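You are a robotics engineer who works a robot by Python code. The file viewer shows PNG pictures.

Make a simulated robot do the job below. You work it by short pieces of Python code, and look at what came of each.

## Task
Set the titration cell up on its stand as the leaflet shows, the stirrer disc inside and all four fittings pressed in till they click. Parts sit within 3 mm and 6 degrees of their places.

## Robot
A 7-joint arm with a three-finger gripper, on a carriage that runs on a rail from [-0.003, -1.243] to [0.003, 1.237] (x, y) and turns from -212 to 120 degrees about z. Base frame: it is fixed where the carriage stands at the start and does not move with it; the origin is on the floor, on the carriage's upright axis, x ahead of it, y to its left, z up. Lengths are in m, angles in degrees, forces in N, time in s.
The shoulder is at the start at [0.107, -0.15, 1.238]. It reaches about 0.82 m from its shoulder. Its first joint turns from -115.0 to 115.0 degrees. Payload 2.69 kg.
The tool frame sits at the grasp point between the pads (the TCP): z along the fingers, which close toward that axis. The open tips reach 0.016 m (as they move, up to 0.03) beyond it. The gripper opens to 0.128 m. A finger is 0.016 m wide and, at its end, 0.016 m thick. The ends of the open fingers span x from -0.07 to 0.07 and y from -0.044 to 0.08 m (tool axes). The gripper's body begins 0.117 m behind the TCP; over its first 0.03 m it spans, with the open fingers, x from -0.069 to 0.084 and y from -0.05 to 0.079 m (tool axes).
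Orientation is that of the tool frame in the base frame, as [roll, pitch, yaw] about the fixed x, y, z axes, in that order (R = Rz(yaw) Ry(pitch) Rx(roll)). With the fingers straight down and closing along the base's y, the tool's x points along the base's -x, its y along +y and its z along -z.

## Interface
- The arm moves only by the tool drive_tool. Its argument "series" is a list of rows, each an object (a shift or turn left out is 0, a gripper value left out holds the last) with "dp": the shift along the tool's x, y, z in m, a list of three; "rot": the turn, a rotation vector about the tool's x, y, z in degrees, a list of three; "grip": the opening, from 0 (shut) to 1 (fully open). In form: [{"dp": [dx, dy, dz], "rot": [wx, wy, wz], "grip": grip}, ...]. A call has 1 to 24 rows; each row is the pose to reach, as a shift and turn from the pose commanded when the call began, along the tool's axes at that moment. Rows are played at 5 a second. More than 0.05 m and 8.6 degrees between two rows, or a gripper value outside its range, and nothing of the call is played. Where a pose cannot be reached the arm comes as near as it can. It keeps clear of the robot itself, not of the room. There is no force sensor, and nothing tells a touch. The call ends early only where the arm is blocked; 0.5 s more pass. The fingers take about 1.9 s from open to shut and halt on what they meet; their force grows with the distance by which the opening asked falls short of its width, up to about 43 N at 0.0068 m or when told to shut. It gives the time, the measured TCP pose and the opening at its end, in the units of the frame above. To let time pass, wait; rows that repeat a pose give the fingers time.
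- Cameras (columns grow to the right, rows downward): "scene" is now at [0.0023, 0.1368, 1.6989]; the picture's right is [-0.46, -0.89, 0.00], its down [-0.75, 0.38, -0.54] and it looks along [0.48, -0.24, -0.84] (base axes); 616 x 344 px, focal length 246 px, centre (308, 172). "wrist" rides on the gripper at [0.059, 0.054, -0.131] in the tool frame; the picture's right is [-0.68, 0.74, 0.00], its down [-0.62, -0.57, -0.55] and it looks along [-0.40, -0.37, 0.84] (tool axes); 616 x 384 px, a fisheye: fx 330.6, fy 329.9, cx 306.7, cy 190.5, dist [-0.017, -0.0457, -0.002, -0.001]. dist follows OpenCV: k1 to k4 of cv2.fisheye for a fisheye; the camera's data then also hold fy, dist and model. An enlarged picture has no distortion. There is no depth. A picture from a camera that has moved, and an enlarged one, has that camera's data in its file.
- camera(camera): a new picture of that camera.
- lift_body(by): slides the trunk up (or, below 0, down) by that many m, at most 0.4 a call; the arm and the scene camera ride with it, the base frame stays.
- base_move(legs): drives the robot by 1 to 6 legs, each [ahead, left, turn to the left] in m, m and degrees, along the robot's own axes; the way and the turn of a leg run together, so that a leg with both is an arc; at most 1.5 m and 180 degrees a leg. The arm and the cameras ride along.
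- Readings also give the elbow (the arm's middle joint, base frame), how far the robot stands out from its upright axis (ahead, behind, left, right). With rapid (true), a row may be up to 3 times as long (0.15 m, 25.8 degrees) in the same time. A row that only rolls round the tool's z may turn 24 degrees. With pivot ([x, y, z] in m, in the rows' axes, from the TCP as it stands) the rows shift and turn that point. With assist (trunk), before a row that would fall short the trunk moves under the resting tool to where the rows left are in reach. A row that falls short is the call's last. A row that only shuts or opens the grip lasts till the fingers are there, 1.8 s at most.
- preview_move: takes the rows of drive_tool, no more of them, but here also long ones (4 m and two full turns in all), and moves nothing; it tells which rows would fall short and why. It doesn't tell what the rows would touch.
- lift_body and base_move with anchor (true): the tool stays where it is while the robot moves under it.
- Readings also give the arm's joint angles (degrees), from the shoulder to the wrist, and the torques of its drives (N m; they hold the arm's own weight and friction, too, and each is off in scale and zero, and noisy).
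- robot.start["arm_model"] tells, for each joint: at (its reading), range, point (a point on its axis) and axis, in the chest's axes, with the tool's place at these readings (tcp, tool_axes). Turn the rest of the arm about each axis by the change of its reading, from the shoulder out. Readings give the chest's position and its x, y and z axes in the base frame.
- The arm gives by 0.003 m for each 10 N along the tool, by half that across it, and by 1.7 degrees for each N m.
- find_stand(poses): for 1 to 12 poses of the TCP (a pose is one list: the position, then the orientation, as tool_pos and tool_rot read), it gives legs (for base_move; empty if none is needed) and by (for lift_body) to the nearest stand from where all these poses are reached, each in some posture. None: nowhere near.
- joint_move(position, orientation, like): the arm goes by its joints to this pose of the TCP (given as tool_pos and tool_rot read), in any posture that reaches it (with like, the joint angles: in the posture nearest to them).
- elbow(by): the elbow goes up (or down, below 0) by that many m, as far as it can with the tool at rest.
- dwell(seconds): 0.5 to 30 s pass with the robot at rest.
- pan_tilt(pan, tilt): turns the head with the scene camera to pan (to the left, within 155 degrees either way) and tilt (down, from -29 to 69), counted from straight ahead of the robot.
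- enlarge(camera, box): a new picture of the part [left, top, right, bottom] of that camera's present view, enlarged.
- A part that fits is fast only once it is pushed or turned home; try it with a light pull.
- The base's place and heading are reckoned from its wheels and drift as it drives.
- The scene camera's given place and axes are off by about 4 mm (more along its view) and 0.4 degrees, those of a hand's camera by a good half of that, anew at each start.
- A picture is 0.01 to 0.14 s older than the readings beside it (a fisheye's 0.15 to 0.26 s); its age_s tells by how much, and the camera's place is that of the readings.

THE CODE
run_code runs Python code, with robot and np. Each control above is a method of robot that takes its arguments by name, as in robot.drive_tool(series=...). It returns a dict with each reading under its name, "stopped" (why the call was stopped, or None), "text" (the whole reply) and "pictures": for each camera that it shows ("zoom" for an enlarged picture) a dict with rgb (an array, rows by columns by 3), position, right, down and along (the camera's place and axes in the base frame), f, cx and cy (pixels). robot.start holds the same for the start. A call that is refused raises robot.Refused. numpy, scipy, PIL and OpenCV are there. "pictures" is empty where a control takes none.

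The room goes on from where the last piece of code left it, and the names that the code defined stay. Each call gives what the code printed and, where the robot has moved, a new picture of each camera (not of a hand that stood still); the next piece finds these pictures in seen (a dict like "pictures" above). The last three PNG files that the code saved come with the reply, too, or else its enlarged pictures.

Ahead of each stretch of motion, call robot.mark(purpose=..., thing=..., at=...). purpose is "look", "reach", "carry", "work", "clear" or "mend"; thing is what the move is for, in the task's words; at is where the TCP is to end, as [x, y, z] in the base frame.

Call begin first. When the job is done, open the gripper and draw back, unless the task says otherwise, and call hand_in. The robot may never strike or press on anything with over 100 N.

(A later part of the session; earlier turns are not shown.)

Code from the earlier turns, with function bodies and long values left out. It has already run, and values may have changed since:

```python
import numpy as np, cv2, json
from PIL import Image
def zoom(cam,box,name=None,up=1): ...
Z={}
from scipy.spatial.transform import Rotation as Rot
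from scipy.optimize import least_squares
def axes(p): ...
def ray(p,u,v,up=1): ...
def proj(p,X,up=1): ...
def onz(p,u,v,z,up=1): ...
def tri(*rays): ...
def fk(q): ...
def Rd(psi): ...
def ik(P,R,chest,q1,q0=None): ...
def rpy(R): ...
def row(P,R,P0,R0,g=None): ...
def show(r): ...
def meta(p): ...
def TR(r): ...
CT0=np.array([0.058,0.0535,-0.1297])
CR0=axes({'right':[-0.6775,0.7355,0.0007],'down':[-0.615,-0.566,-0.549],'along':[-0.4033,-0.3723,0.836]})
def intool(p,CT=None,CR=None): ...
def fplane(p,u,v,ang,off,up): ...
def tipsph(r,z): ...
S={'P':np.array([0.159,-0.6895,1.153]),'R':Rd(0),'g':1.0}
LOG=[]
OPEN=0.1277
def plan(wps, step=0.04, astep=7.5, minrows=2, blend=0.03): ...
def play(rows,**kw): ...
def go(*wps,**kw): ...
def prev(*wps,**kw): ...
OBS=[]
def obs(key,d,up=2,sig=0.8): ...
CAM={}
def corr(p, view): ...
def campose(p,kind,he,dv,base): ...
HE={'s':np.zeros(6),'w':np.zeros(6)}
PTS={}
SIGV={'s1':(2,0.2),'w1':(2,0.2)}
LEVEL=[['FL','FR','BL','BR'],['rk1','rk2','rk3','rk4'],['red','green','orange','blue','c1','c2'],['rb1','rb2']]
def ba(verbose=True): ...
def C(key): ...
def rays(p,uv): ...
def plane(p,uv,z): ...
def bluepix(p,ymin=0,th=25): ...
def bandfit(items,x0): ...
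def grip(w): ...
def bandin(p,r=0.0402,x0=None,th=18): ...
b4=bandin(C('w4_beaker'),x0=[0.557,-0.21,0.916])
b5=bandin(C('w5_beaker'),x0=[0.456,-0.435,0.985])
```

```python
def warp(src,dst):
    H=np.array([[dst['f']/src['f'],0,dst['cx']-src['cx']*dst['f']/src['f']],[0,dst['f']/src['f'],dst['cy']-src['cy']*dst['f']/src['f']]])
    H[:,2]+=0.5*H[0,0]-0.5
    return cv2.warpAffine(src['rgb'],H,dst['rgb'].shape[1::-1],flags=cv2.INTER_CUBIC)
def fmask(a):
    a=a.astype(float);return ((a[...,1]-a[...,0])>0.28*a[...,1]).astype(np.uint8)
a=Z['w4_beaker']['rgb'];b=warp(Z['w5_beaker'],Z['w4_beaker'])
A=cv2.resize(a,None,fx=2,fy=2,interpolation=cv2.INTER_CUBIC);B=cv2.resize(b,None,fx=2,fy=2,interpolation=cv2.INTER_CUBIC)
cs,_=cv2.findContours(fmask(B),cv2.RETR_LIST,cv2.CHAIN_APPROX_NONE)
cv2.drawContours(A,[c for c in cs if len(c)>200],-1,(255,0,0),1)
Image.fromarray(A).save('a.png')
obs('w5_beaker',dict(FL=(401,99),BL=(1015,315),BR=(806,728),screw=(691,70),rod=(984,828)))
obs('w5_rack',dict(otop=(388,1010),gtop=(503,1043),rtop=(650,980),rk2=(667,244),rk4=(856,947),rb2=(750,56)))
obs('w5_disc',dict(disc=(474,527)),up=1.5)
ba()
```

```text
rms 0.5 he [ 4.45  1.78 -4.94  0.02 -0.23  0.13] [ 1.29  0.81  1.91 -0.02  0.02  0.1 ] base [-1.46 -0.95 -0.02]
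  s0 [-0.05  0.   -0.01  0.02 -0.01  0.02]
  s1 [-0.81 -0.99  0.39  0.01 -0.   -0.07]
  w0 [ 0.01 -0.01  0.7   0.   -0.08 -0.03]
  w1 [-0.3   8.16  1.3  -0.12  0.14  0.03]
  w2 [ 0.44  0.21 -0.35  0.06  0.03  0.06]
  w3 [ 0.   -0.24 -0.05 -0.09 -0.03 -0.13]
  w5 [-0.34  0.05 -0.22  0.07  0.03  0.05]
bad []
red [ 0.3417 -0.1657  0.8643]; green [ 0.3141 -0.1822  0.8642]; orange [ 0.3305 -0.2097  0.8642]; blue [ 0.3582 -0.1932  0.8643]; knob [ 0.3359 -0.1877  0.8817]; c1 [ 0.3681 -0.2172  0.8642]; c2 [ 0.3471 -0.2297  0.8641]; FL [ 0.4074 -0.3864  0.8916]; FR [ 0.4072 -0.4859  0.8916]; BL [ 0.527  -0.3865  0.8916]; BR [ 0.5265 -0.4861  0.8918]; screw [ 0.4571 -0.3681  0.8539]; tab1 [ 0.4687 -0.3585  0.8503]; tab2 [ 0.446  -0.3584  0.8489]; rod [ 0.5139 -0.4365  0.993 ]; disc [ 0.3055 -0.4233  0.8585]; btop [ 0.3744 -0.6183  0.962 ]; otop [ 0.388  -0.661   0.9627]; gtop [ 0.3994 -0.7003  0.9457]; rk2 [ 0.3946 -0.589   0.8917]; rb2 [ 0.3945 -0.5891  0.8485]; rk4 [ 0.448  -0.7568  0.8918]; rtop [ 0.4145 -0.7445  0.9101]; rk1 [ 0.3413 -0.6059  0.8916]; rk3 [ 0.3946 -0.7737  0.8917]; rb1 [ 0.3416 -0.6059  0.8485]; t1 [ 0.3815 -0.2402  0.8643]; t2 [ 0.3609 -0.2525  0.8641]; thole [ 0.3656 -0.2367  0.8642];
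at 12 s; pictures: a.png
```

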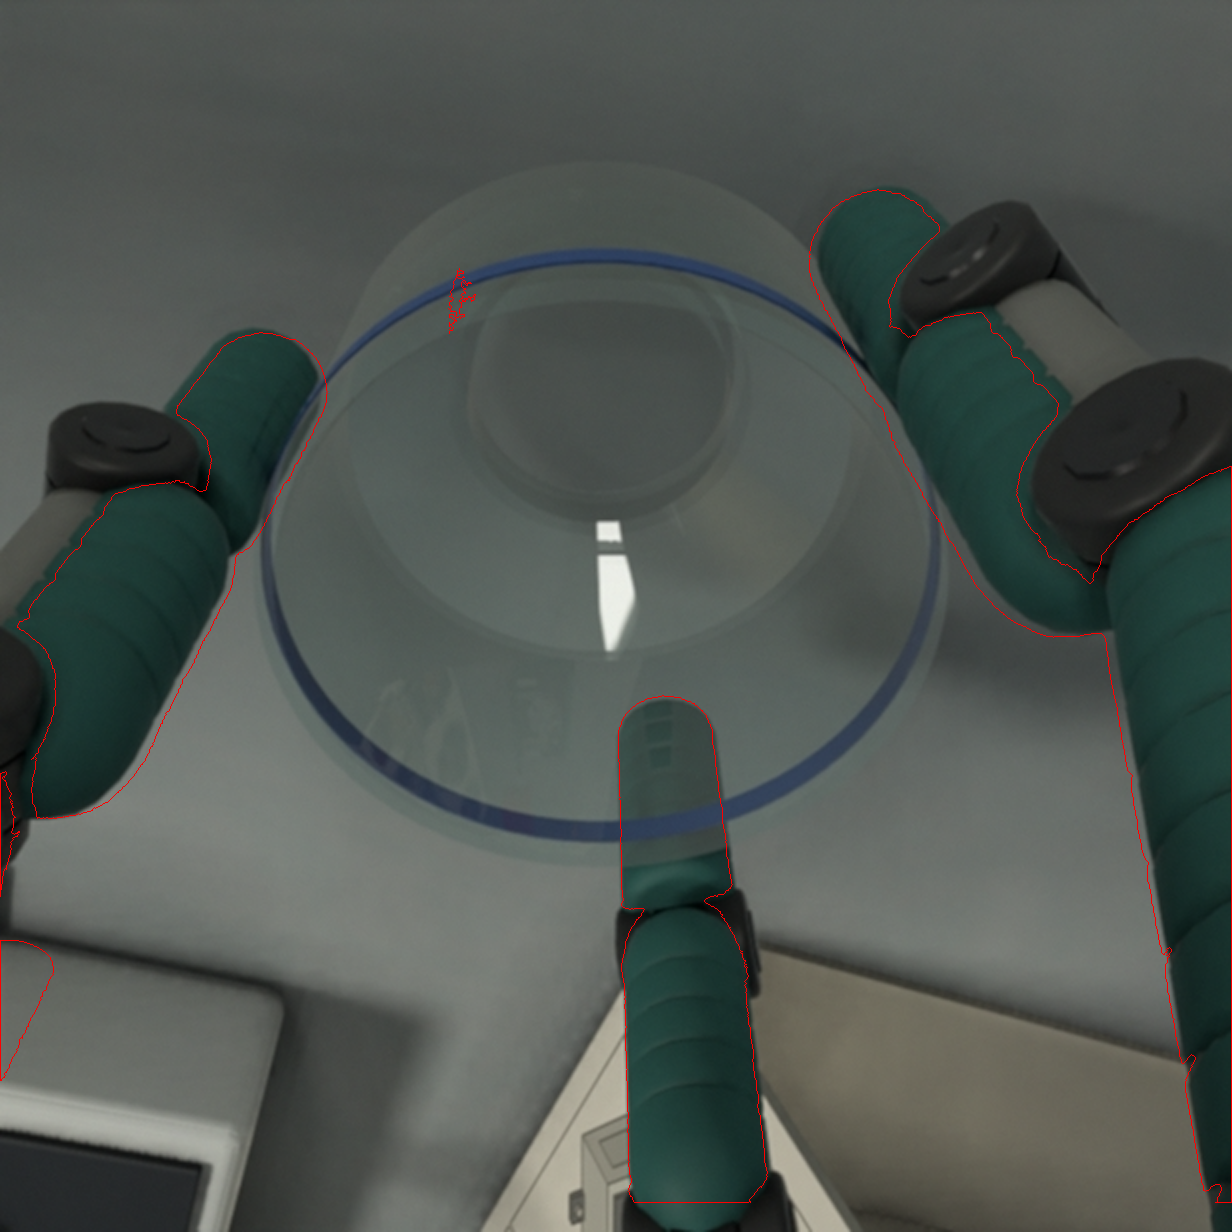

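```python
Z['w5_fB']=zoom('wrist',[165,105,250,190],'a.png',1.5)
Z['w5_fA']=zoom('wrist',[350,72,435,157],'b.png',1.5)
Z['w5_fC']=zoom('wrist',[285,200,370,285],'c.png',1.5)
```

```text
at 12 s; pictures: a.png, b.png, c.png
```

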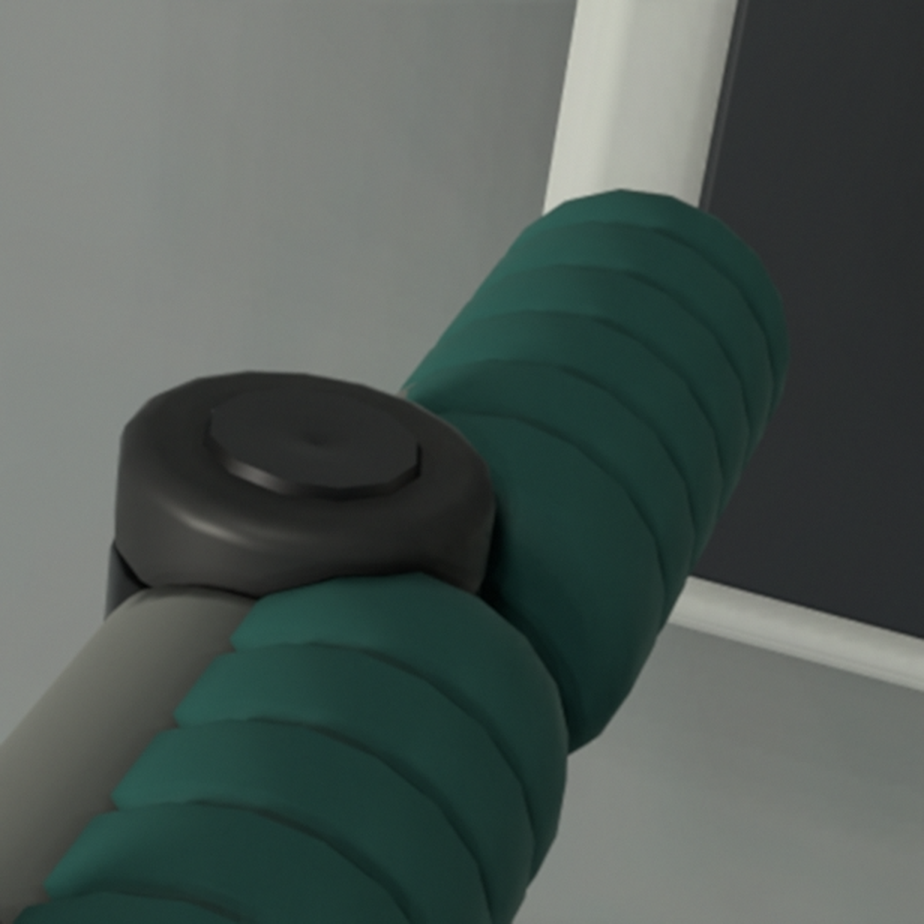

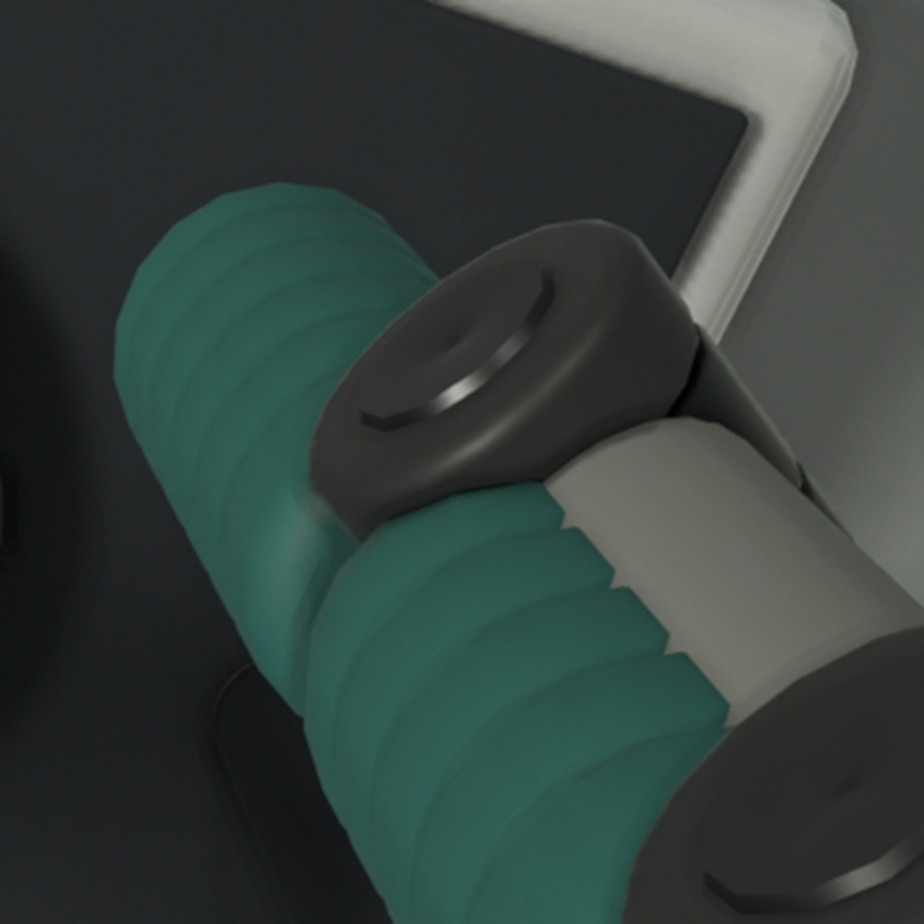

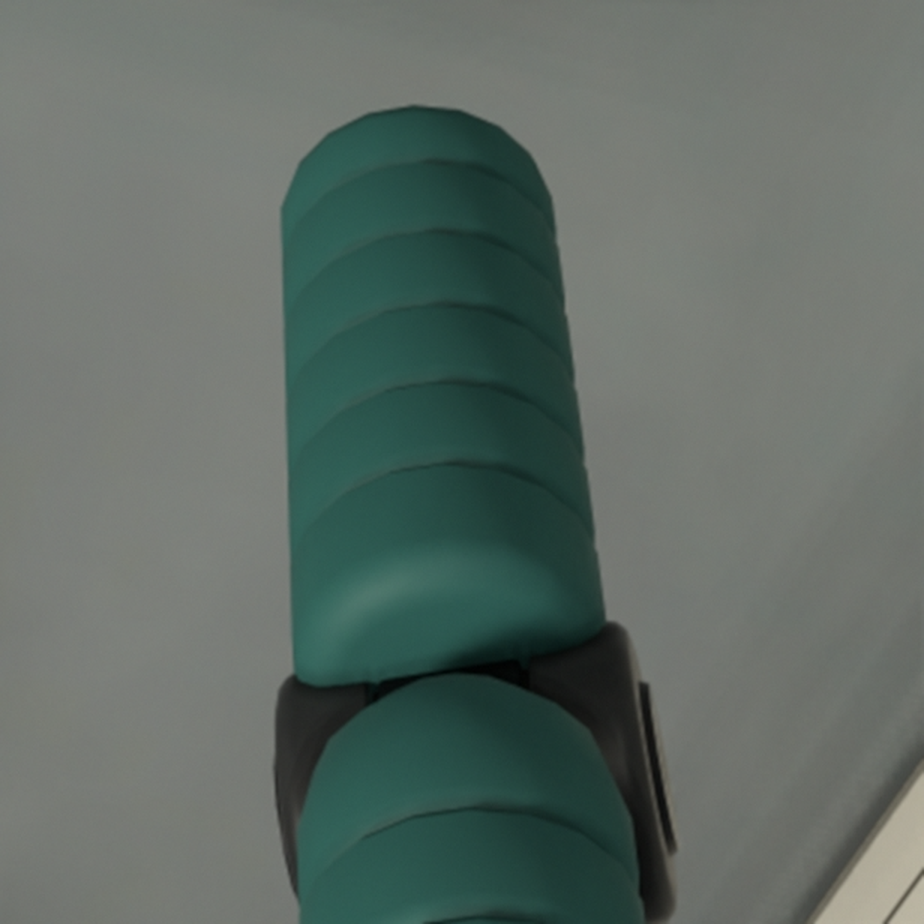

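```python
FP={'w5_fB':(-30,[(420,375),(470,300),(520,235),(560,203),(622,190),(680,200),(730,230),(765,272),(788,345),(775,410),(740,485),(700,560)]),
    'w5_fA':(90,[(420,262),(385,221),(337,191),(280,182),(225,194),(172,228),(136,272),(114,365),(135,425),(180,515),(230,615)]),
    'w5_fC':(210,[(293,620),(289,480),(285,340),(282,215),(300,160),(345,126),(415,105),(480,116),(530,152),(552,205),(566,310),(583,450),(600,585)])}
def hecam():
    return CT0+CR0@HE['w'][:3]*1e-3, CR0@Rot.from_rotvec(HE['w'][3:],degrees=True).as_matrix()
def fitfing(FP,up,fix={},x0=None):
    CT,CR=hecam();names=['r0','k','zt','rho','e','dx','dy'];init=dict(r0=46,k=0,zt=22,rho=8,e=5,dx=0,dy=0);init.update(x0 or {});free=[n for n in names if n not in fix]
    def f(x):
        v=dict(zip(free,x));v.update(fix);out=[]
        for key,(ang,pts) in FP.items():
            p=intool(Z[key],CT+np.array([v['dx'],v['dy'],0])*1e-3,CR);D=rays(p,np.array(pts)/up)
            t=np.linspace(90,220,1300);X=p['position']*1000+D[:,None,:]*t[None,:,None]
            a=np.radians(ang);rr=X[...,0]*np.cos(a)+X[...,1]*np.sin(a)-v['r0']-v['k']*X[...,2];nn=-X[...,0]*np.sin(a)+X[...,1]*np.cos(a)
            q1=np.hypot(rr,nn)-(v['rho']-v['e']);q2=X[...,2]-(v['zt']-v['e'])
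            sd=np.hypot(np.maximum(q1,0),np.maximum(q2,0))+np.minimum(np.maximum(q1,q2),0)-v['e']
            out.append(sd.min(1))
        return np.concatenate(out)
    s=least_squares(f,[init[n] for n in free],diff_step=1e-3,x_scale=[0.02 if n=='k' else 1 for n in free]);print({n:round(float(x),3) for n,x in zip(free,s.x)},'rms',s.fun.std().round(3),'CT',CT)
fitfing(FP,1.5,x0=dict(k=0.01,dx=.1,dy=.1));fitfing(FP,1.5,dict(e=8,rho=8),x0=dict(k=0.01,dx=.1,dy=.1));fitfing(FP,1.5,dict(k=0,rho=8),x0=dict(dx=.1,dy=.1))
CT,CR=hecam()
def fplane2(p,u,v,ang,off,up):
    o,d=ray(intool(p,CT,CR),u,v,up);a=np.radians(ang);e=np.array([np.cos(a),np.sin(a),0]);n=np.array([-np.sin(a),np.cos(a),0])
    s=np.sign(o@n);t=(s*off-o@n)/(d@n);X=o+t*d;return np.array([X@e,X[2]])
for off in (0.0105,0.0115):print(fplane2(Z['w5_fB'],315,440,-30,off,1.5),fplane2(Z['w5_fA'],455,345,90,off,1.5),fplane2(Z['w5_fA'],850,785,90,off,1.5))
```

```text
{'r0': 30.291, 'k': -0.015, 'zt': -24.494, 'rho': 5.19, 'e': 1.024, 'dx': -17.143, 'dy': -17.918} rms 0.045 CT [ 0.0559  0.0533 -0.1285]
{'r0': 47.393, 'k': -0.013, 'zt': 35.618, 'dx': 3.409, 'dy': 0.856} rms 0.128 CT [ 0.0559  0.0533 -0.1285]
{'r0': 47.568, 'zt': 32.981, 'e': 2.071, 'dx': 4.05, 'dy': 1.428} rms 0.109 CT [ 0.0559  0.0533 -0.1285]
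[ 0.0499 -0.0149] [ 0.0531 -0.0202] [ 0.0542 -0.0583]
[ 0.0494 -0.0167] [ 0.0531 -0.0225] [ 0.0541 -0.0599]
at 12 s; pictures: none, as the robot has not moved
```

```python
import inspect
HEPRI=[np.array([0.6,1.0,-1.0]),np.array([0.4,0.4,1.0])]
def ba(verbose=True):
    cnt={}
    for o in OBS: cnt.setdefault(o[2],set()).add(o[0])
    names=[n for n in cnt if len(cnt[n])>1];ob=[o for o in OBS if o[2] in names]
    views=sorted({o[0] for o in ob});vp={o[0]:Z[o[1]] for o in ob}
    X0=np.array([PTS[n] if n in PTS else tri(*[ray(Z[o[1]],o[3],o[4]) for o in ob if o[2]==n])[0] for n in names])
    vi=np.array([views.index(o[0]) for o in ob]);ni=np.array([names.index(o[2]) for o in ob])
    F=np.array([Z[o[1]]['f'] for o in ob]);UV=np.array([[(o[3]-Z[o[1]]['cx'])/Z[o[1]]['f'],(o[4]-Z[o[1]]['cy'])/Z[o[1]]['f']] for o in ob]);SG=np.array([o[5] for o in ob])
    nv=len(views)
    def un(x):
        he={'s':x[:6],'w':x[6:12]};base=x[12:15];dv=x[15:15+6*nv].reshape(-1,6);X=X0+x[15+6*nv:].reshape(-1,3)*1e-3
        cams=[campose(vp[v],v[0],he[v[0]],dv[i],base if v[1:]=='0' else None) for i,v in enumerate(views)]
        return he,base,dv,X,cams
    def f(x):
        he,base,dv,X,cams=un(x)
        Cp=np.array([c[0] for c in cams])[vi];Cr=np.array([c[1] for c in cams])[vi]
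        c=np.einsum('ni,nij->nj',X[ni]-Cp,Cr);e=(c[:,:2]/c[:,2:]-UV)*(F/SG)[:,None]
        pr=[he['s']/[3,3,5,.3,.3,.3],(CR0@he['w'][:3]-HEPRI[0])/HEPRI[1],he['w'][3:]/.2,base/[3,5,.3]]
        for i,v in enumerate(views):
            a,b=SIGV.get(v,(0.5,0.1));pr.append(dv[i]/[a,a,a,b,b,b])
        for L in LEVEL:
            z=np.array([X[names.index(n),2] for n in L if n in names]);
            if len(z)>1: pr.append((z-z.mean())/0.0002)
        return np.r_[e.ravel(),np.concatenate(pr)]
    s=least_squares(f,np.zeros(15+6*nv+3*len(names)),loss='soft_l1',f_scale=2)
    he,base,dv,X,cams=un(s.x);HE.update(he);PTS.update(dict(zip(names,X)));CAM.update(dict(zip(views,cams)))
    e=s.fun[:2*len(ob)].reshape(-1,2)
    if verbose:
        print('rms',e.std().round(2),'he',he['s'].round(2),he['w'].round(2),'CT',hecam()[0],'base',base.round(2))
        for i,v in enumerate(views):print(' ',v,dv[i].round(2))
        print('bad',[(o[1],o[2],ee.round(1)) for o,ee in zip(ob,e) if np.abs(ee).max()>2.5])
        if verbose!='brief':
            for n in names: print(n,PTS[n],end='; ')
        print()
ba()
robot.mark(purpose='mend',thing='titration cell beaker',at=[0.5497,-0.2147,0.912])
go(([0.457,-0.36,0.995],-30,0.09),([0.50,-0.265,0.992],-30,0.104),([0.5497,-0.2147,0.962],-30,0.104),([0.5497,-0.2147,0.912],-30,0.098),step=0.035)
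grip(0.068)
Z['w6_beaker']=zoom('wrist',[170,50,450,330],'a.png',1.5)
print(bandin(C('w6_beaker'),x0=[0.55,-0.21,0.916]),Z['w6_beaker']['position'])
```

```text
rms 0.51 he [ 3.96  2.74 -8.79  0.01 -0.24  0.14] [ 0.43 -0.32 -1.32 -0.02  0.04  0.11] CT [ 0.0584  0.0545 -0.1306] base [-1.18 -0.19 -0.01]
  s0 [-0.08  0.01 -0.    0.02 -0.01  0.01]
  s1 [-0.79 -0.81  0.33  0.03 -0.01 -0.05]
  w0 [ 0.04 -0.01  0.71  0.   -0.09 -0.03]
  w1 [ 0.17  8.75  1.23 -0.12  0.14  0.04]
  w2 [ 0.6   0.37 -0.31  0.07  0.01  0.07]
  w3 [-0.02 -0.22 -0.05 -0.09 -0.02 -0.13]
  w5 [-0.46 -0.13 -0.27  0.07  0.03  0.05]
bad []
red [ 0.3398 -0.1633  0.8661]; green [ 0.3123 -0.1799  0.866 ]; orange [ 0.3287 -0.2074  0.866 ]; blue [ 0.3564 -0.1909  0.866 ]; knob [ 0.3341 -0.1854  0.8835]; c1 [ 0.3664 -0.2149  0.866 ]; c2 [ 0.3453 -0.2274  0.8659]; FL [ 0.4057 -0.3843  0.8934]; FR [ 0.4054 -0.4839  0.8935]; BL [ 0.5253 -0.3844  0.8935]; BR [ 0.5249 -0.4841  0.8936]; screw [ 0.4554 -0.366   0.8557]; tab1 [ 0.467  -0.3563  0.8521]; tab2 [ 0.4443 -0.3563  0.8507]; rod [ 0.5123 -0.4345  0.9949]; disc [ 0.3037 -0.4212  0.8602]; btop [ 0.3725 -0.6164  0.9639]; otop [ 0.3862 -0.6591  0.9646]; gtop [ 0.3976 -0.6985  0.9475]; rk2 [ 0.3928 -0.5871  0.8935]; rb2 [ 0.3928 -0.5872  0.8502]; rk4 [ 0.4463 -0.7549  0.8936]; rtop [ 0.4128 -0.7427  0.9119]; rk1 [ 0.3395 -0.604   0.8934]; rk3 [ 0.3928 -0.7719  0.8934]; rb1 [ 0.3398 -0.6039  0.8502]; t1 [ 0.3797 -0.2379  0.8661]; t2 [ 0.3591 -0.2503  0.8659]; thole [ 0.3638 -0.2345  0.866 ]; 
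11 rows; cmd [ 0.5497 -0.2147  0.912 ] err mm [ 0.4 -0.6 -0.3] deg [ 0.22 -0.01 -0.3 ] open 0.098 stopped None t 14.9 q [-8.8, 6.9, 51.5, 114.7, -3.5, 16.0, 27.9] tq [-0.59, 0.08, -13.14, -1.5, 0.13, -0.07, 0.01] chest z 1.2577
1 rows; cmd [ 0.5497 -0.2147  0.912 ] err mm [ 0.3 -0.5  0.2] deg [ 0.22 -0.01 -0.2 ] open 0.0788 stopped None t 16.1 q [-8.8, 6.9, 51.4, 114.8, -3.5, 15.9, 27.9] tq [0.1, 0.12, -12.72, -1.62, -0.02, -0.04, 0.0] chest z 1.2577
(array([ 0.551 , -0.215 ,  0.9188]), np.float64(0.7971279615892685)) [ 0.5266 -0.1403  1.0426]
at 16 s; pictures: scene, wrist, a.png
```

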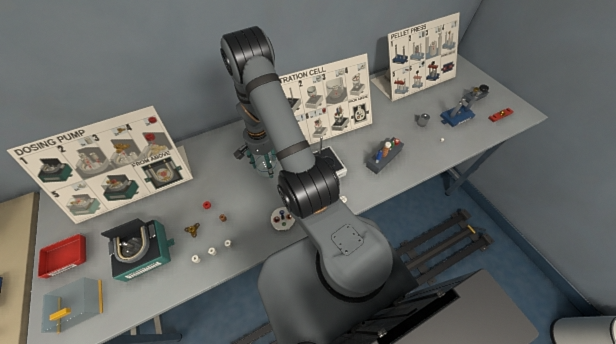

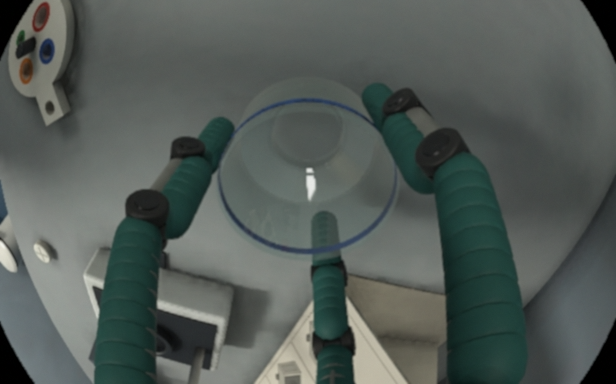

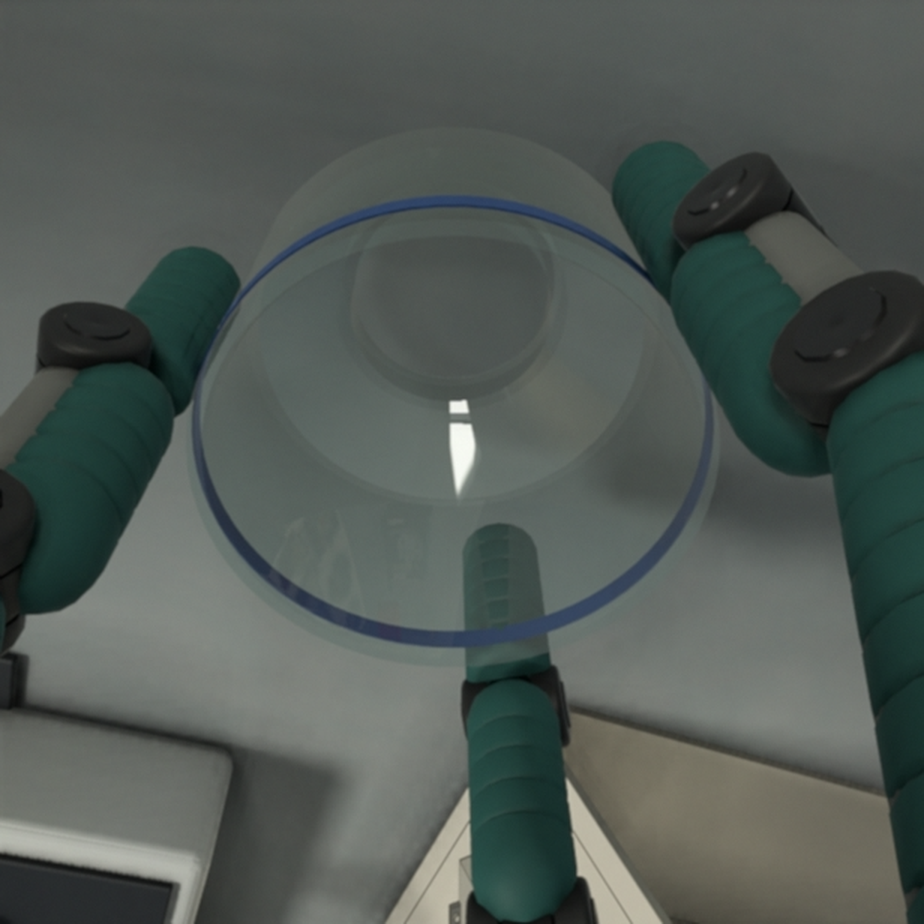

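```python
robot.mark(purpose='carry',thing='titration cell beaker',at=[0.4543,-0.4342,0.955])
go(([0.5497,-0.2147,0.935],-30),step=0.008)
Z['w7_beaker']=zoom('wrist',[170,50,450,330],'a.png',1.5)
print(bandin(C('w7_beaker'),x0=[0.55,-0.21,0.936]),Z['w7_beaker']['position'])
Z['s7_beaker']=zoom('scene',[232,135,295,185],'b.png',2)
```

```text
5 rows; cmd [ 0.5497 -0.2147  0.935 ] err mm [ 0.5 -2.1  1.2] deg [ 0.22 -0.01 -0.2 ] open 0.0788 stopped None t 17.5 q [-8.6, 6.7, 46.9, 116.0, -4.6, 19.7, 27.0] tq [-0.52, 0.07, -13.16, -1.91, -0.03, 0.06, 0.01] chest z 1.2577
(array([ 0.5513, -0.2149,  0.9425]), np.float64(0.7714341577256321)) [ 0.5271 -0.1403  1.0665]
at 18 s; pictures: scene, wrist, a.png, b.png
```

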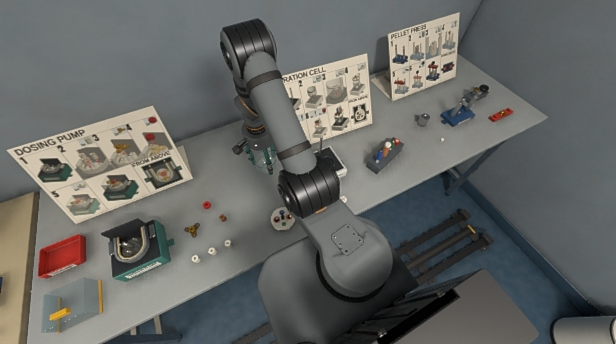

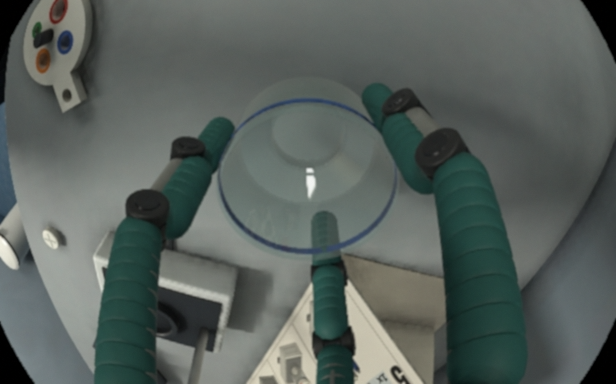

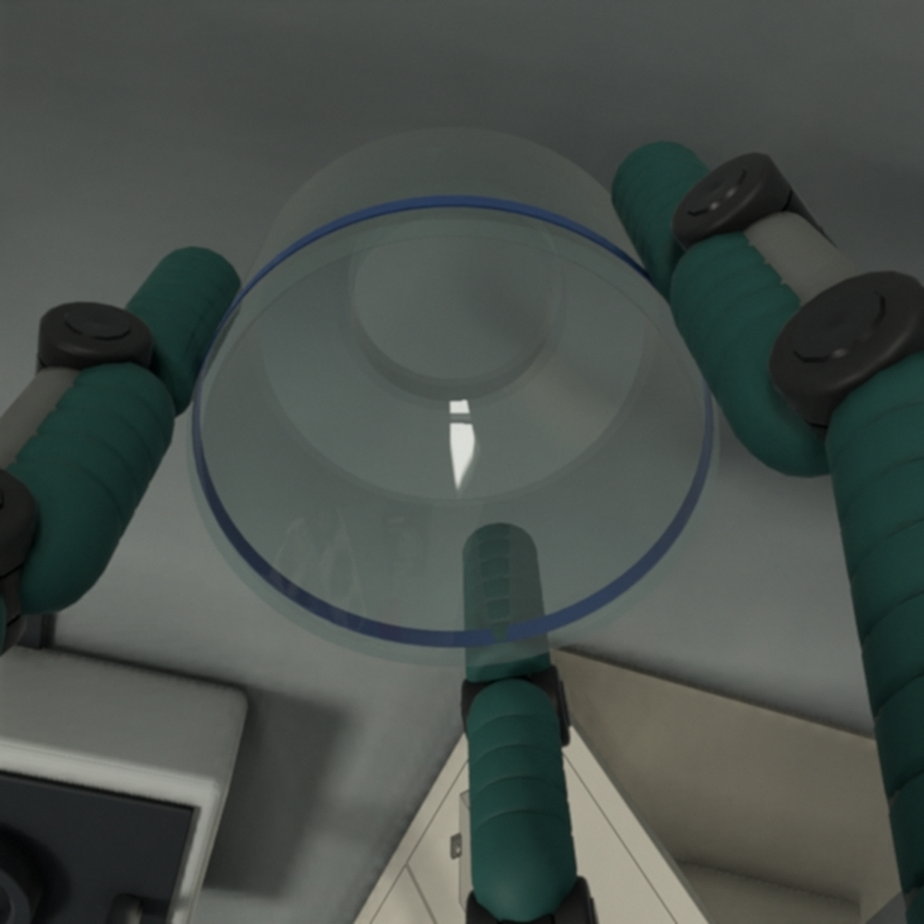

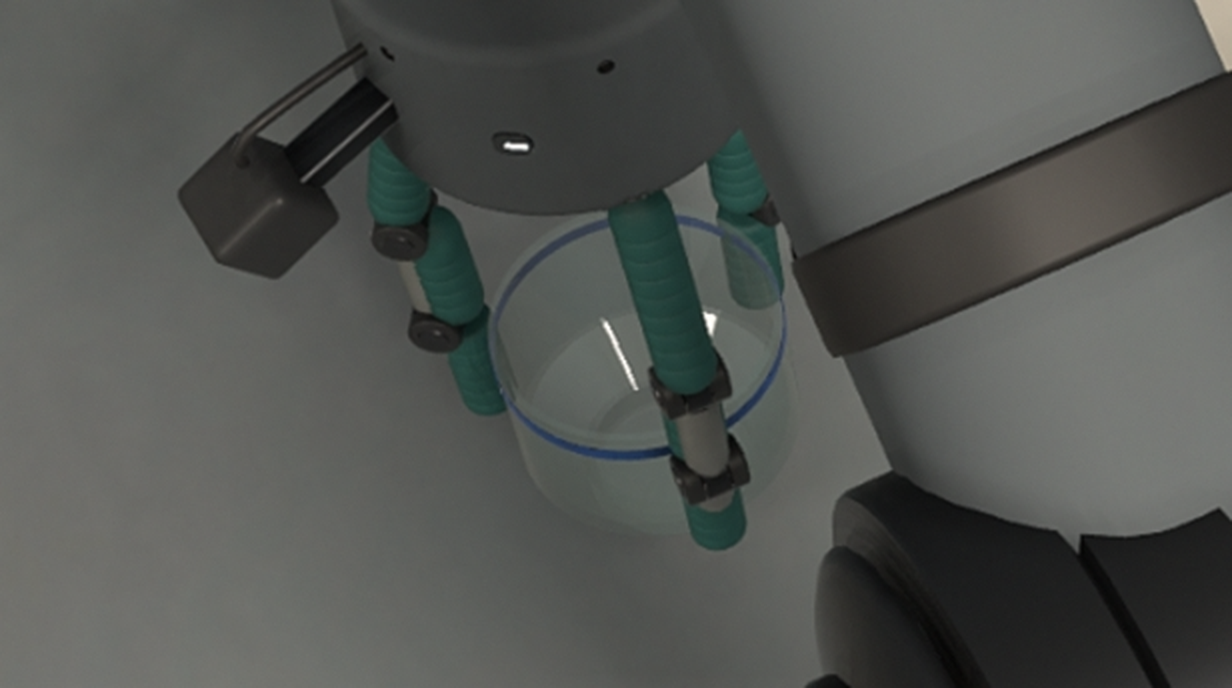

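```python
from scipy.ndimage import map_coordinates, gaussian_filter, gaussian_filter1d
def edges(p,c,z,r,w=0.0015,sign=0,ch=None,angs=None,n=120):
    a=p['rgb'].astype(float);g=a.mean(2) if ch is None else a@np.array(ch,float)
    g=gaussian_filter(g,0.8);th=np.radians(np.linspace(0,360,n,endpoint=False) if angs is None else angs);rs=np.linspace(r-w,r+w,61);out=[];st=[]
    for t in th:
        X=np.c_[c[0]+rs*np.cos(t),c[1]+rs*np.sin(t),np.full(len(rs),z)];uv=proj(p,X)
        if uv.min()<2 or uv[:,0].max()>g.shape[1]-2 or uv[:,1].max()>g.shape[0]-2: continue
        v=map_coordinates(g,[uv[:,1]-.5,uv[:,0]-.5],order=1);d=gaussian_filter1d(v,2,order=1);d=np.abs(d) if sign==0 else d*sign
        i=np.argmax(d)
        if 2<i<len(rs)-3: out.append(uv[i]);st.append(d[i])
    return np.array(out),np.array(st)
def circ(p,c,z,r,w=0.0015,**kw):
    x=np.array([c[0],c[1],r])
    for it in range(3):
        uv,st=edges(p,x[:2],z,x[2],w if it==0 else w*0.6,**kw);X=plane(p,uv,z)
        s=least_squares(lambda x:(np.linalg.norm(X[:,:2]-x[:2],axis=1)-x[2])*1000,x,x_scale=1e-3,loss='cauchy',f_scale=0.1);x=s.x
    return x,int((np.abs(s.fun)<0.2).sum()),len(uv)
for z in (0.902,0.903,0.904,0.905):
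    print(z,[circ(C(k),[0.4545,-0.4342],z,0.0255,sign=1) for k in ('w5_ring','w2_stand','w3_stand')])
print(circ(C('w5_ring'),[0.4545,-0.4342],0.8935,0.0235,sign=-1,angs=np.arange(240,330,3)))
```

```text
0.902 [(array([ 0.4546, -0.434 ,  0.0255]), 62, 120), (array([ 0.4552, -0.4345,  0.0248]), 112, 120), (array([ 0.4548, -0.4356,  0.0247]), 87, 120)]
0.903 [(array([ 0.4544, -0.4336,  0.0253]), 63, 120), (array([ 0.4544, -0.4339,  0.0252]), 54, 120), (array([ 0.4551, -0.4341,  0.0246]), 88, 120)]
0.904 [(array([ 0.4544, -0.4333,  0.0252]), 62, 120), (array([ 0.454 , -0.4338,  0.0251]), 54, 120), (array([ 0.4549, -0.4347,  0.0262]), 56, 92)]
0.905 [(array([ 0.4542, -0.4329,  0.0251]), 63, 120), (array([ 0.4541, -0.434 ,  0.0246]), 112, 120), (array([ 0.4553, -0.4333,  0.026 ]), 55, 90)]
(array([ 0.4571, -0.4434,  0.0153]), 17, 30)
at 18 s; pictures: none, as the robot has not moved
```

```python
CREP=np.array([0.0581,0.0532,-0.1298])
def toolof(p):
    Rt=axes(p)@CR0.T;return np.array(p['position'])-Rt@CREP,Rt
def terr(p):
    P,R=toolof(p);print('tool (by camera)',P,'err mm',((P-S['P'])*1000).round(1),'deg',Rot.from_matrix(R@S['R'].T).as_rotvec(degrees=True).round(2))
go(([0.53,-0.232,0.972],-30),([0.485,-0.28,0.992],-30),([0.452,-0.365,0.992],-30),([0.4528,-0.428,0.985],-30),([0.4528,-0.434,0.971],-30),step=0.03)
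Z['w8_beaker']=zoom('wrist',[170,30,460,320],'a.png',2);terr(Z['w8_beaker'])
print(bandin(C('w8_beaker'),x0=[0.455,-0.434,0.978]))
```

```text
12 rows; cmd [ 0.4528 -0.434   0.971 ] err mm [ 1.2 -1.8 -0.9] deg [ 0.09 -0.05 -0.2 ] open 0.0788 stopped None t 20.4 q [16.7, 13.1, 35.5, 132.1, -3.2, 14.4, -3.4] tq [-0.7, 0.24, -10.85, -1.29, -0.02, -0.05, 0.01] chest z 1.2577
tool (by camera) [ 0.4524 -0.4353  0.9723] err mm [-0.4 -1.3  1.3] deg [ 0.1  -0.05 -0.19]
(array([ 0.3888, -0.3568,  1.1031]), np.float64(4.355337235134681e-09))
at 20 s; pictures: scene, wrist, a.png
```

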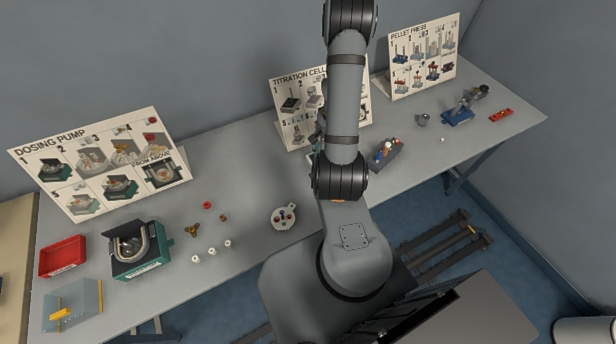

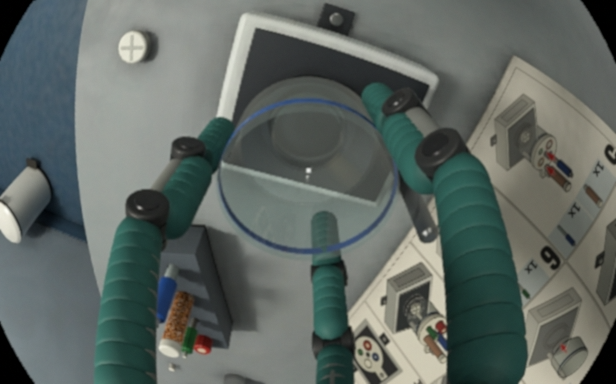

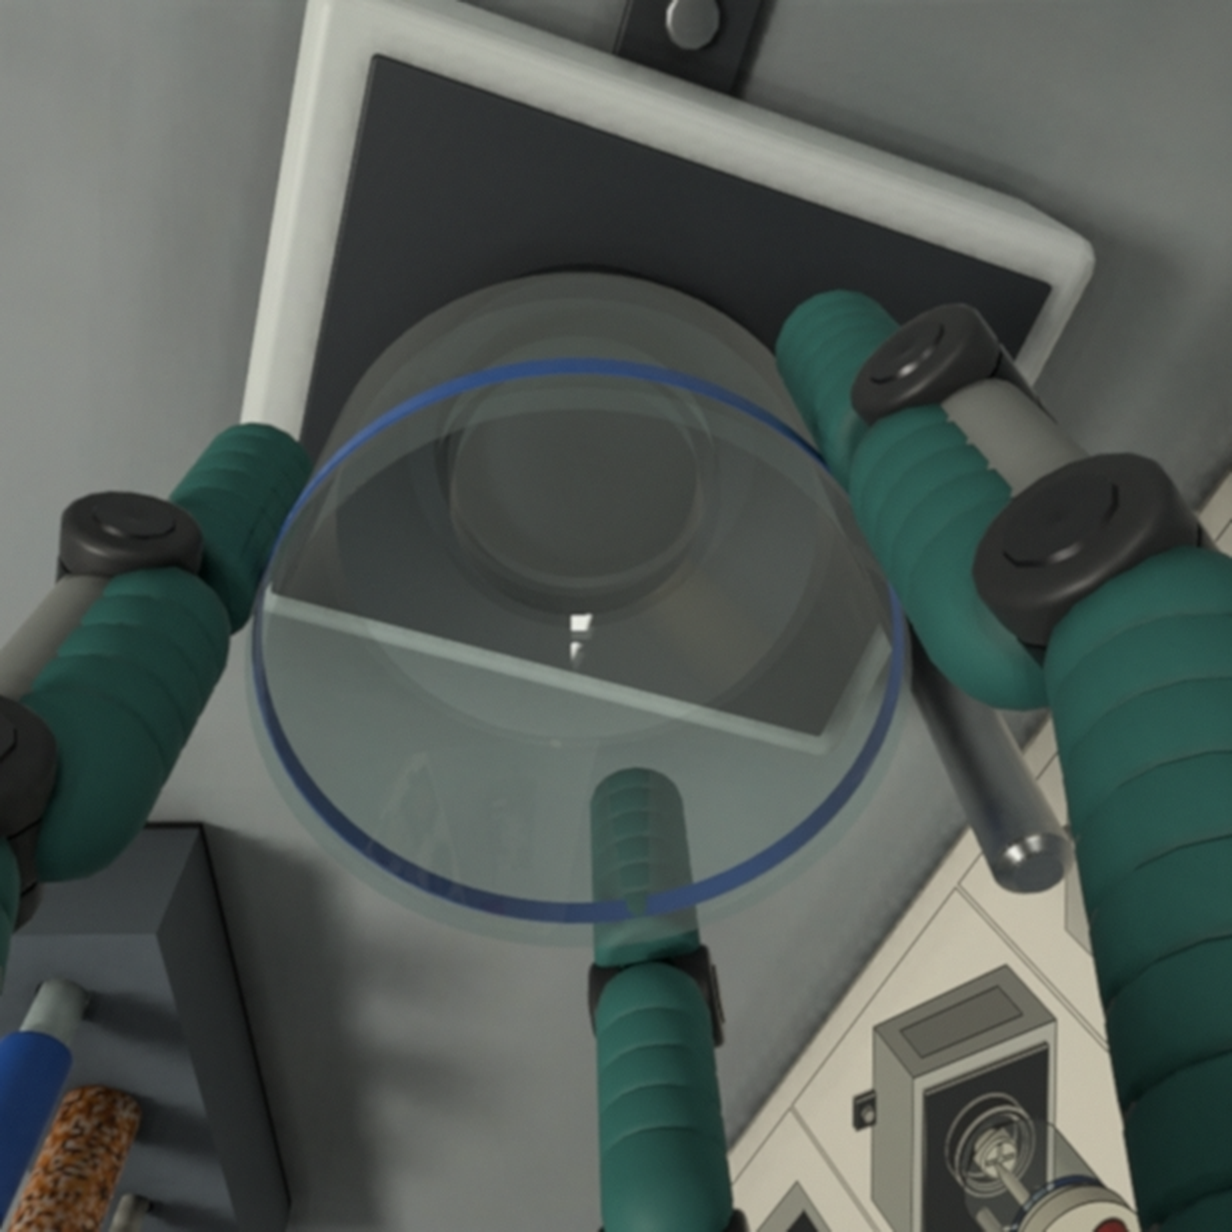

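```python
def locate(view,sp=0.6,sa=0.1):
    ob=[o for o in OBS if o[0]==view and o[2] in PTS];p0=Z[ob[0][1]]
    def f(x):
        pos,Rm=campose(p0,view[0],HE[view[0]],x,None);e=[]
        for o in ob:
            c=(PTS[o[2]]-pos)@Rm;p=Z[o[1]];e+=[(c[0]/c[2]*p['f']+p['cx']-o[3])/o[5],(c[1]/c[2]*p['f']+p['cy']-o[4])/o[5]]
        return np.r_[e,x/[sp,sp,sp,sa,sa,sa]]
    s=least_squares(f,np.zeros(6),loss='soft_l1',f_scale=2);CAM[view]=campose(p0,view[0],HE[view[0]],s.x,None)
    print(view,'dv',s.x.round(2),'res',s.fun[:-6].round(1))
def bandin(p,r=0.0402,x0=None,th=18):
    uv=bluepix(p,0,th);uv=uv[np.abs(np.linalg.norm(plane(p,uv,x0[2])[:,:2]-x0[:2],axis=1)-r)<0.008]
    def f(x): return (np.linalg.norm(plane(p,uv,x[2])[:,:2]-x[:2],axis=1)-r)*1000
    s=least_squares(f,x0,x_scale=1e-3,loss='soft_l1');return s.x,np.std(s.fun)
obs('w8_beaker',dict(FL=(376,57),BL=(1053,286),BR=(820,736),screw=(693,20),rod=(1034,870),rk2=(157,934),rb2=(203,823)))
locate('w8')
print(bandin(C('w8_beaker'),x0=np.array([0.455,-0.434,0.978])))
```

```text
w8 dv [ 0.9   0.14 -0.6   0.04  0.01 -0.05] res [ 0.5  0.6 -0.3  0.4 -0.5 -1.  -0.2  0.3  1.2 -0.  -0.4 -0.3 -0.3 -0.9]
(array([ 0.4539, -0.435 ,  0.9778]), np.float64(0.8197069297780508))
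at 20 s; pictures: none, as the robot has not moved
```

```python
go(([0.4537,-0.433,0.966],-30),([0.4537,-0.433,0.9545],-30),step=0.005)
Z['w9_beaker']=zoom('wrist',[170,10,470,310],'a.png',2);terr(Z['w9_beaker'])
print(bandin(C('w9_beaker'),x0=np.array([0.455,-0.434,0.962])))
```

```text
6 rows; cmd [ 0.4537 -0.433   0.9545] err mm [ 0.6 -1.8  1.3] deg [-0.   0.  -0.2] open 0.0788 stopped None t 21.8 q [16.2, 13.4, 38.7, 131.5, -2.7, 11.4, -2.2] tq [-1.36, 0.02, -9.13, -0.98, 0.39, -0.04, -0.05] chest z 1.2579
tool (by camera) [ 0.456  -0.4327  0.9578] err mm [2.3 0.3 3.3] deg [ 0.14 -0.01 -0.23]
(array([ 0.4567, -0.4326,  0.964 ]), np.float64(0.819047861456727))
at 22 s; pictures: scene, wrist, a.png
```

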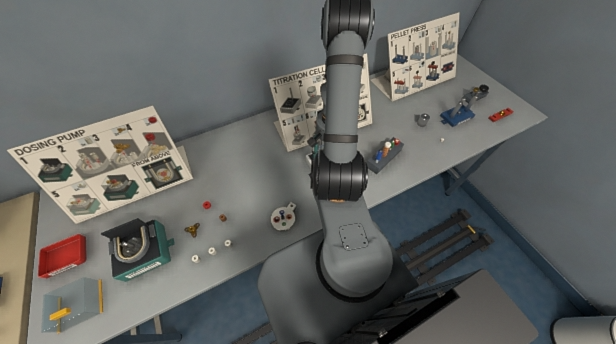

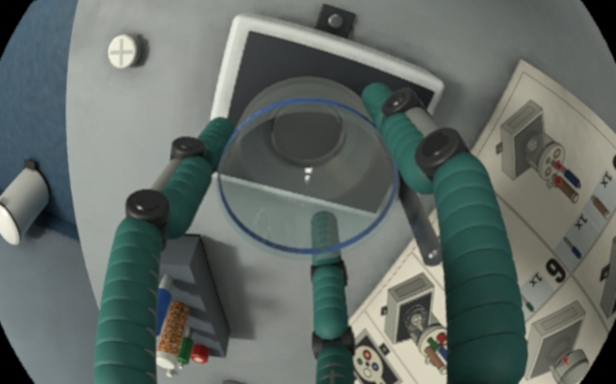

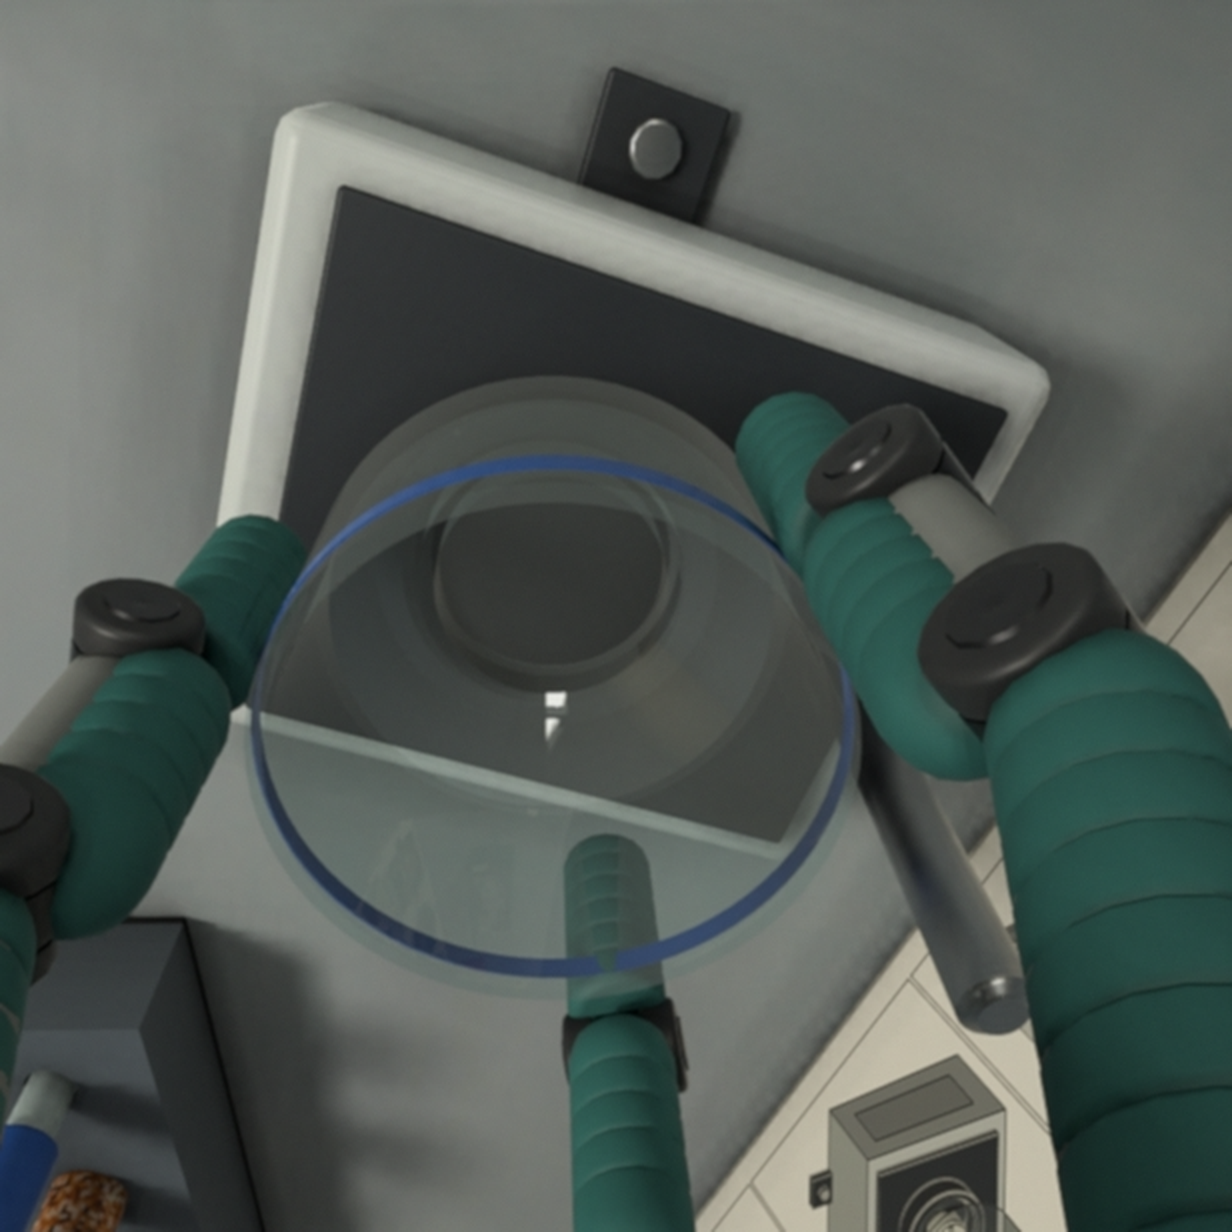

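```python
obs('w9_beaker',dict(FL=(342,187),BL=(1008,411),BR=(779,842),screw=(656,149),rod=(998,1012),rk2=(140,1029),rb2=(186,919),tab2=(613,68),tab1=(730,111)))
locate('w9',1.0)
print(bandin(C('w9_beaker'),x0=np.array([0.455,-0.434,0.962])))
for k in ('w3_beaker','w6_beaker'): print(bandin(C(k),x0=np.array([0.553,-0.212,0.918])))
```

```text
w9 dv [-0.71 -1.47 -0.86 -0.04  0.06 -0.06] res [-0.6  0.3  0.5  0.  -0.2 -0.3 -0.7  0.   0.6 -0.2 -0.8 -0.1  0.  -1.6  0.5  0.6 -0.2  0.5]
(array([ 0.4558, -0.4342,  0.9631]), np.float64(0.8193885186781505))
(array([ 0.5552, -0.2091,  0.9177]), np.float64(0.5620707496260553))
(array([ 0.551 , -0.215 ,  0.9188]), np.float64(0.7971279614843645))
at 22 s; pictures: none, as the robot has not moved
```

```python
robot.mark(purpose='clear',thing='titration cell beaker',at=[0.4537,-0.433,1.01])
grip(0.096)
W=(([0.4537,-0.433,0.99],-30,0.096),([0.44,-0.432,1.015],-30,0.092),([0.36,-0.426,1.005],-30,0.065),([0.308,-0.421,0.945],-30,0.046),([0.3032,-0.4207,0.905],-30,0.044))
prev(*W,step=0.035)
```

```text
1 rows; cmd [ 0.4537 -0.433   0.9545] err mm [ 0.6 -1.7 -1. ] deg [-0.   0.  -0.2] open 0.0959 stopped None t 22.6 q [16.2, 13.5, 39.1, 131.7, -2.6, 10.7, -2.0] tq [-0.26, 0.03, -10.97, -0.95, 0.1, -0.05, -0.04] chest z 1.2577
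10 every row is in reach
at 23 s; pictures: scene, wrist
```

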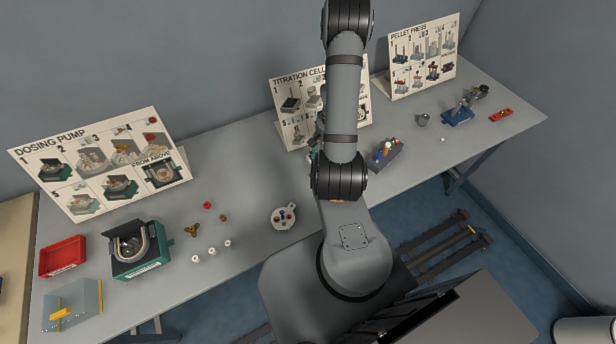

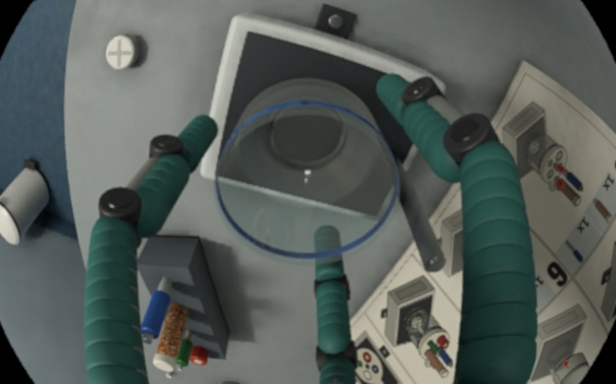

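```python
Z['w10_beaker']=zoom('wrist',[205,65,410,270],'a.png',2)
Z['w10_wide']=zoom('wrist',[170,10,470,310])
print(bandin(C('w10_beaker'),x0=np.array([0.455,-0.434,0.962])))
W=(([0.4537,-0.433,0.995],-30,0.096),([0.44,-0.432,1.02],-30,0.092),([0.36,-0.426,1.01],-30,0.065),([0.308,-0.421,0.945],-30,0.046),([0.3032,-0.4207,0.9],-30,0.044))
robot.mark(purpose='reach',thing='stirrer disc',at=[0.3032,-0.4207,0.881])
go(*W,step=0.03)
Z['w11_disc']=zoom('wrist',[235,90,385,240],'b.png',2);terr(Z['w11_disc'])
```

```text
(array([ 0.4556, -0.4338,  0.9646]), np.float64(0.8388078252372869))
12 rows; cmd [ 0.3032 -0.4207  0.9   ] err mm [ 0.1 -0.1  0.9] deg [ 0.04 -0.14 -0.3 ] open 0.0443 stopped None t 25.9 q [-11.8, 77.9, 50.1, 143.8, 3.5, -16.1, -31.1] tq [-0.11, -0.06, -10.36, 1.18, 0.02, -0.01, 0.0] chest z 1.2574
tool (by camera) [ 0.3043 -0.4205  0.9009] err mm [1.1 0.2 0.9] deg [ 0.16 -0.14 -0.23]
at 26 s; pictures: scene, wrist, a.png, b.png
```

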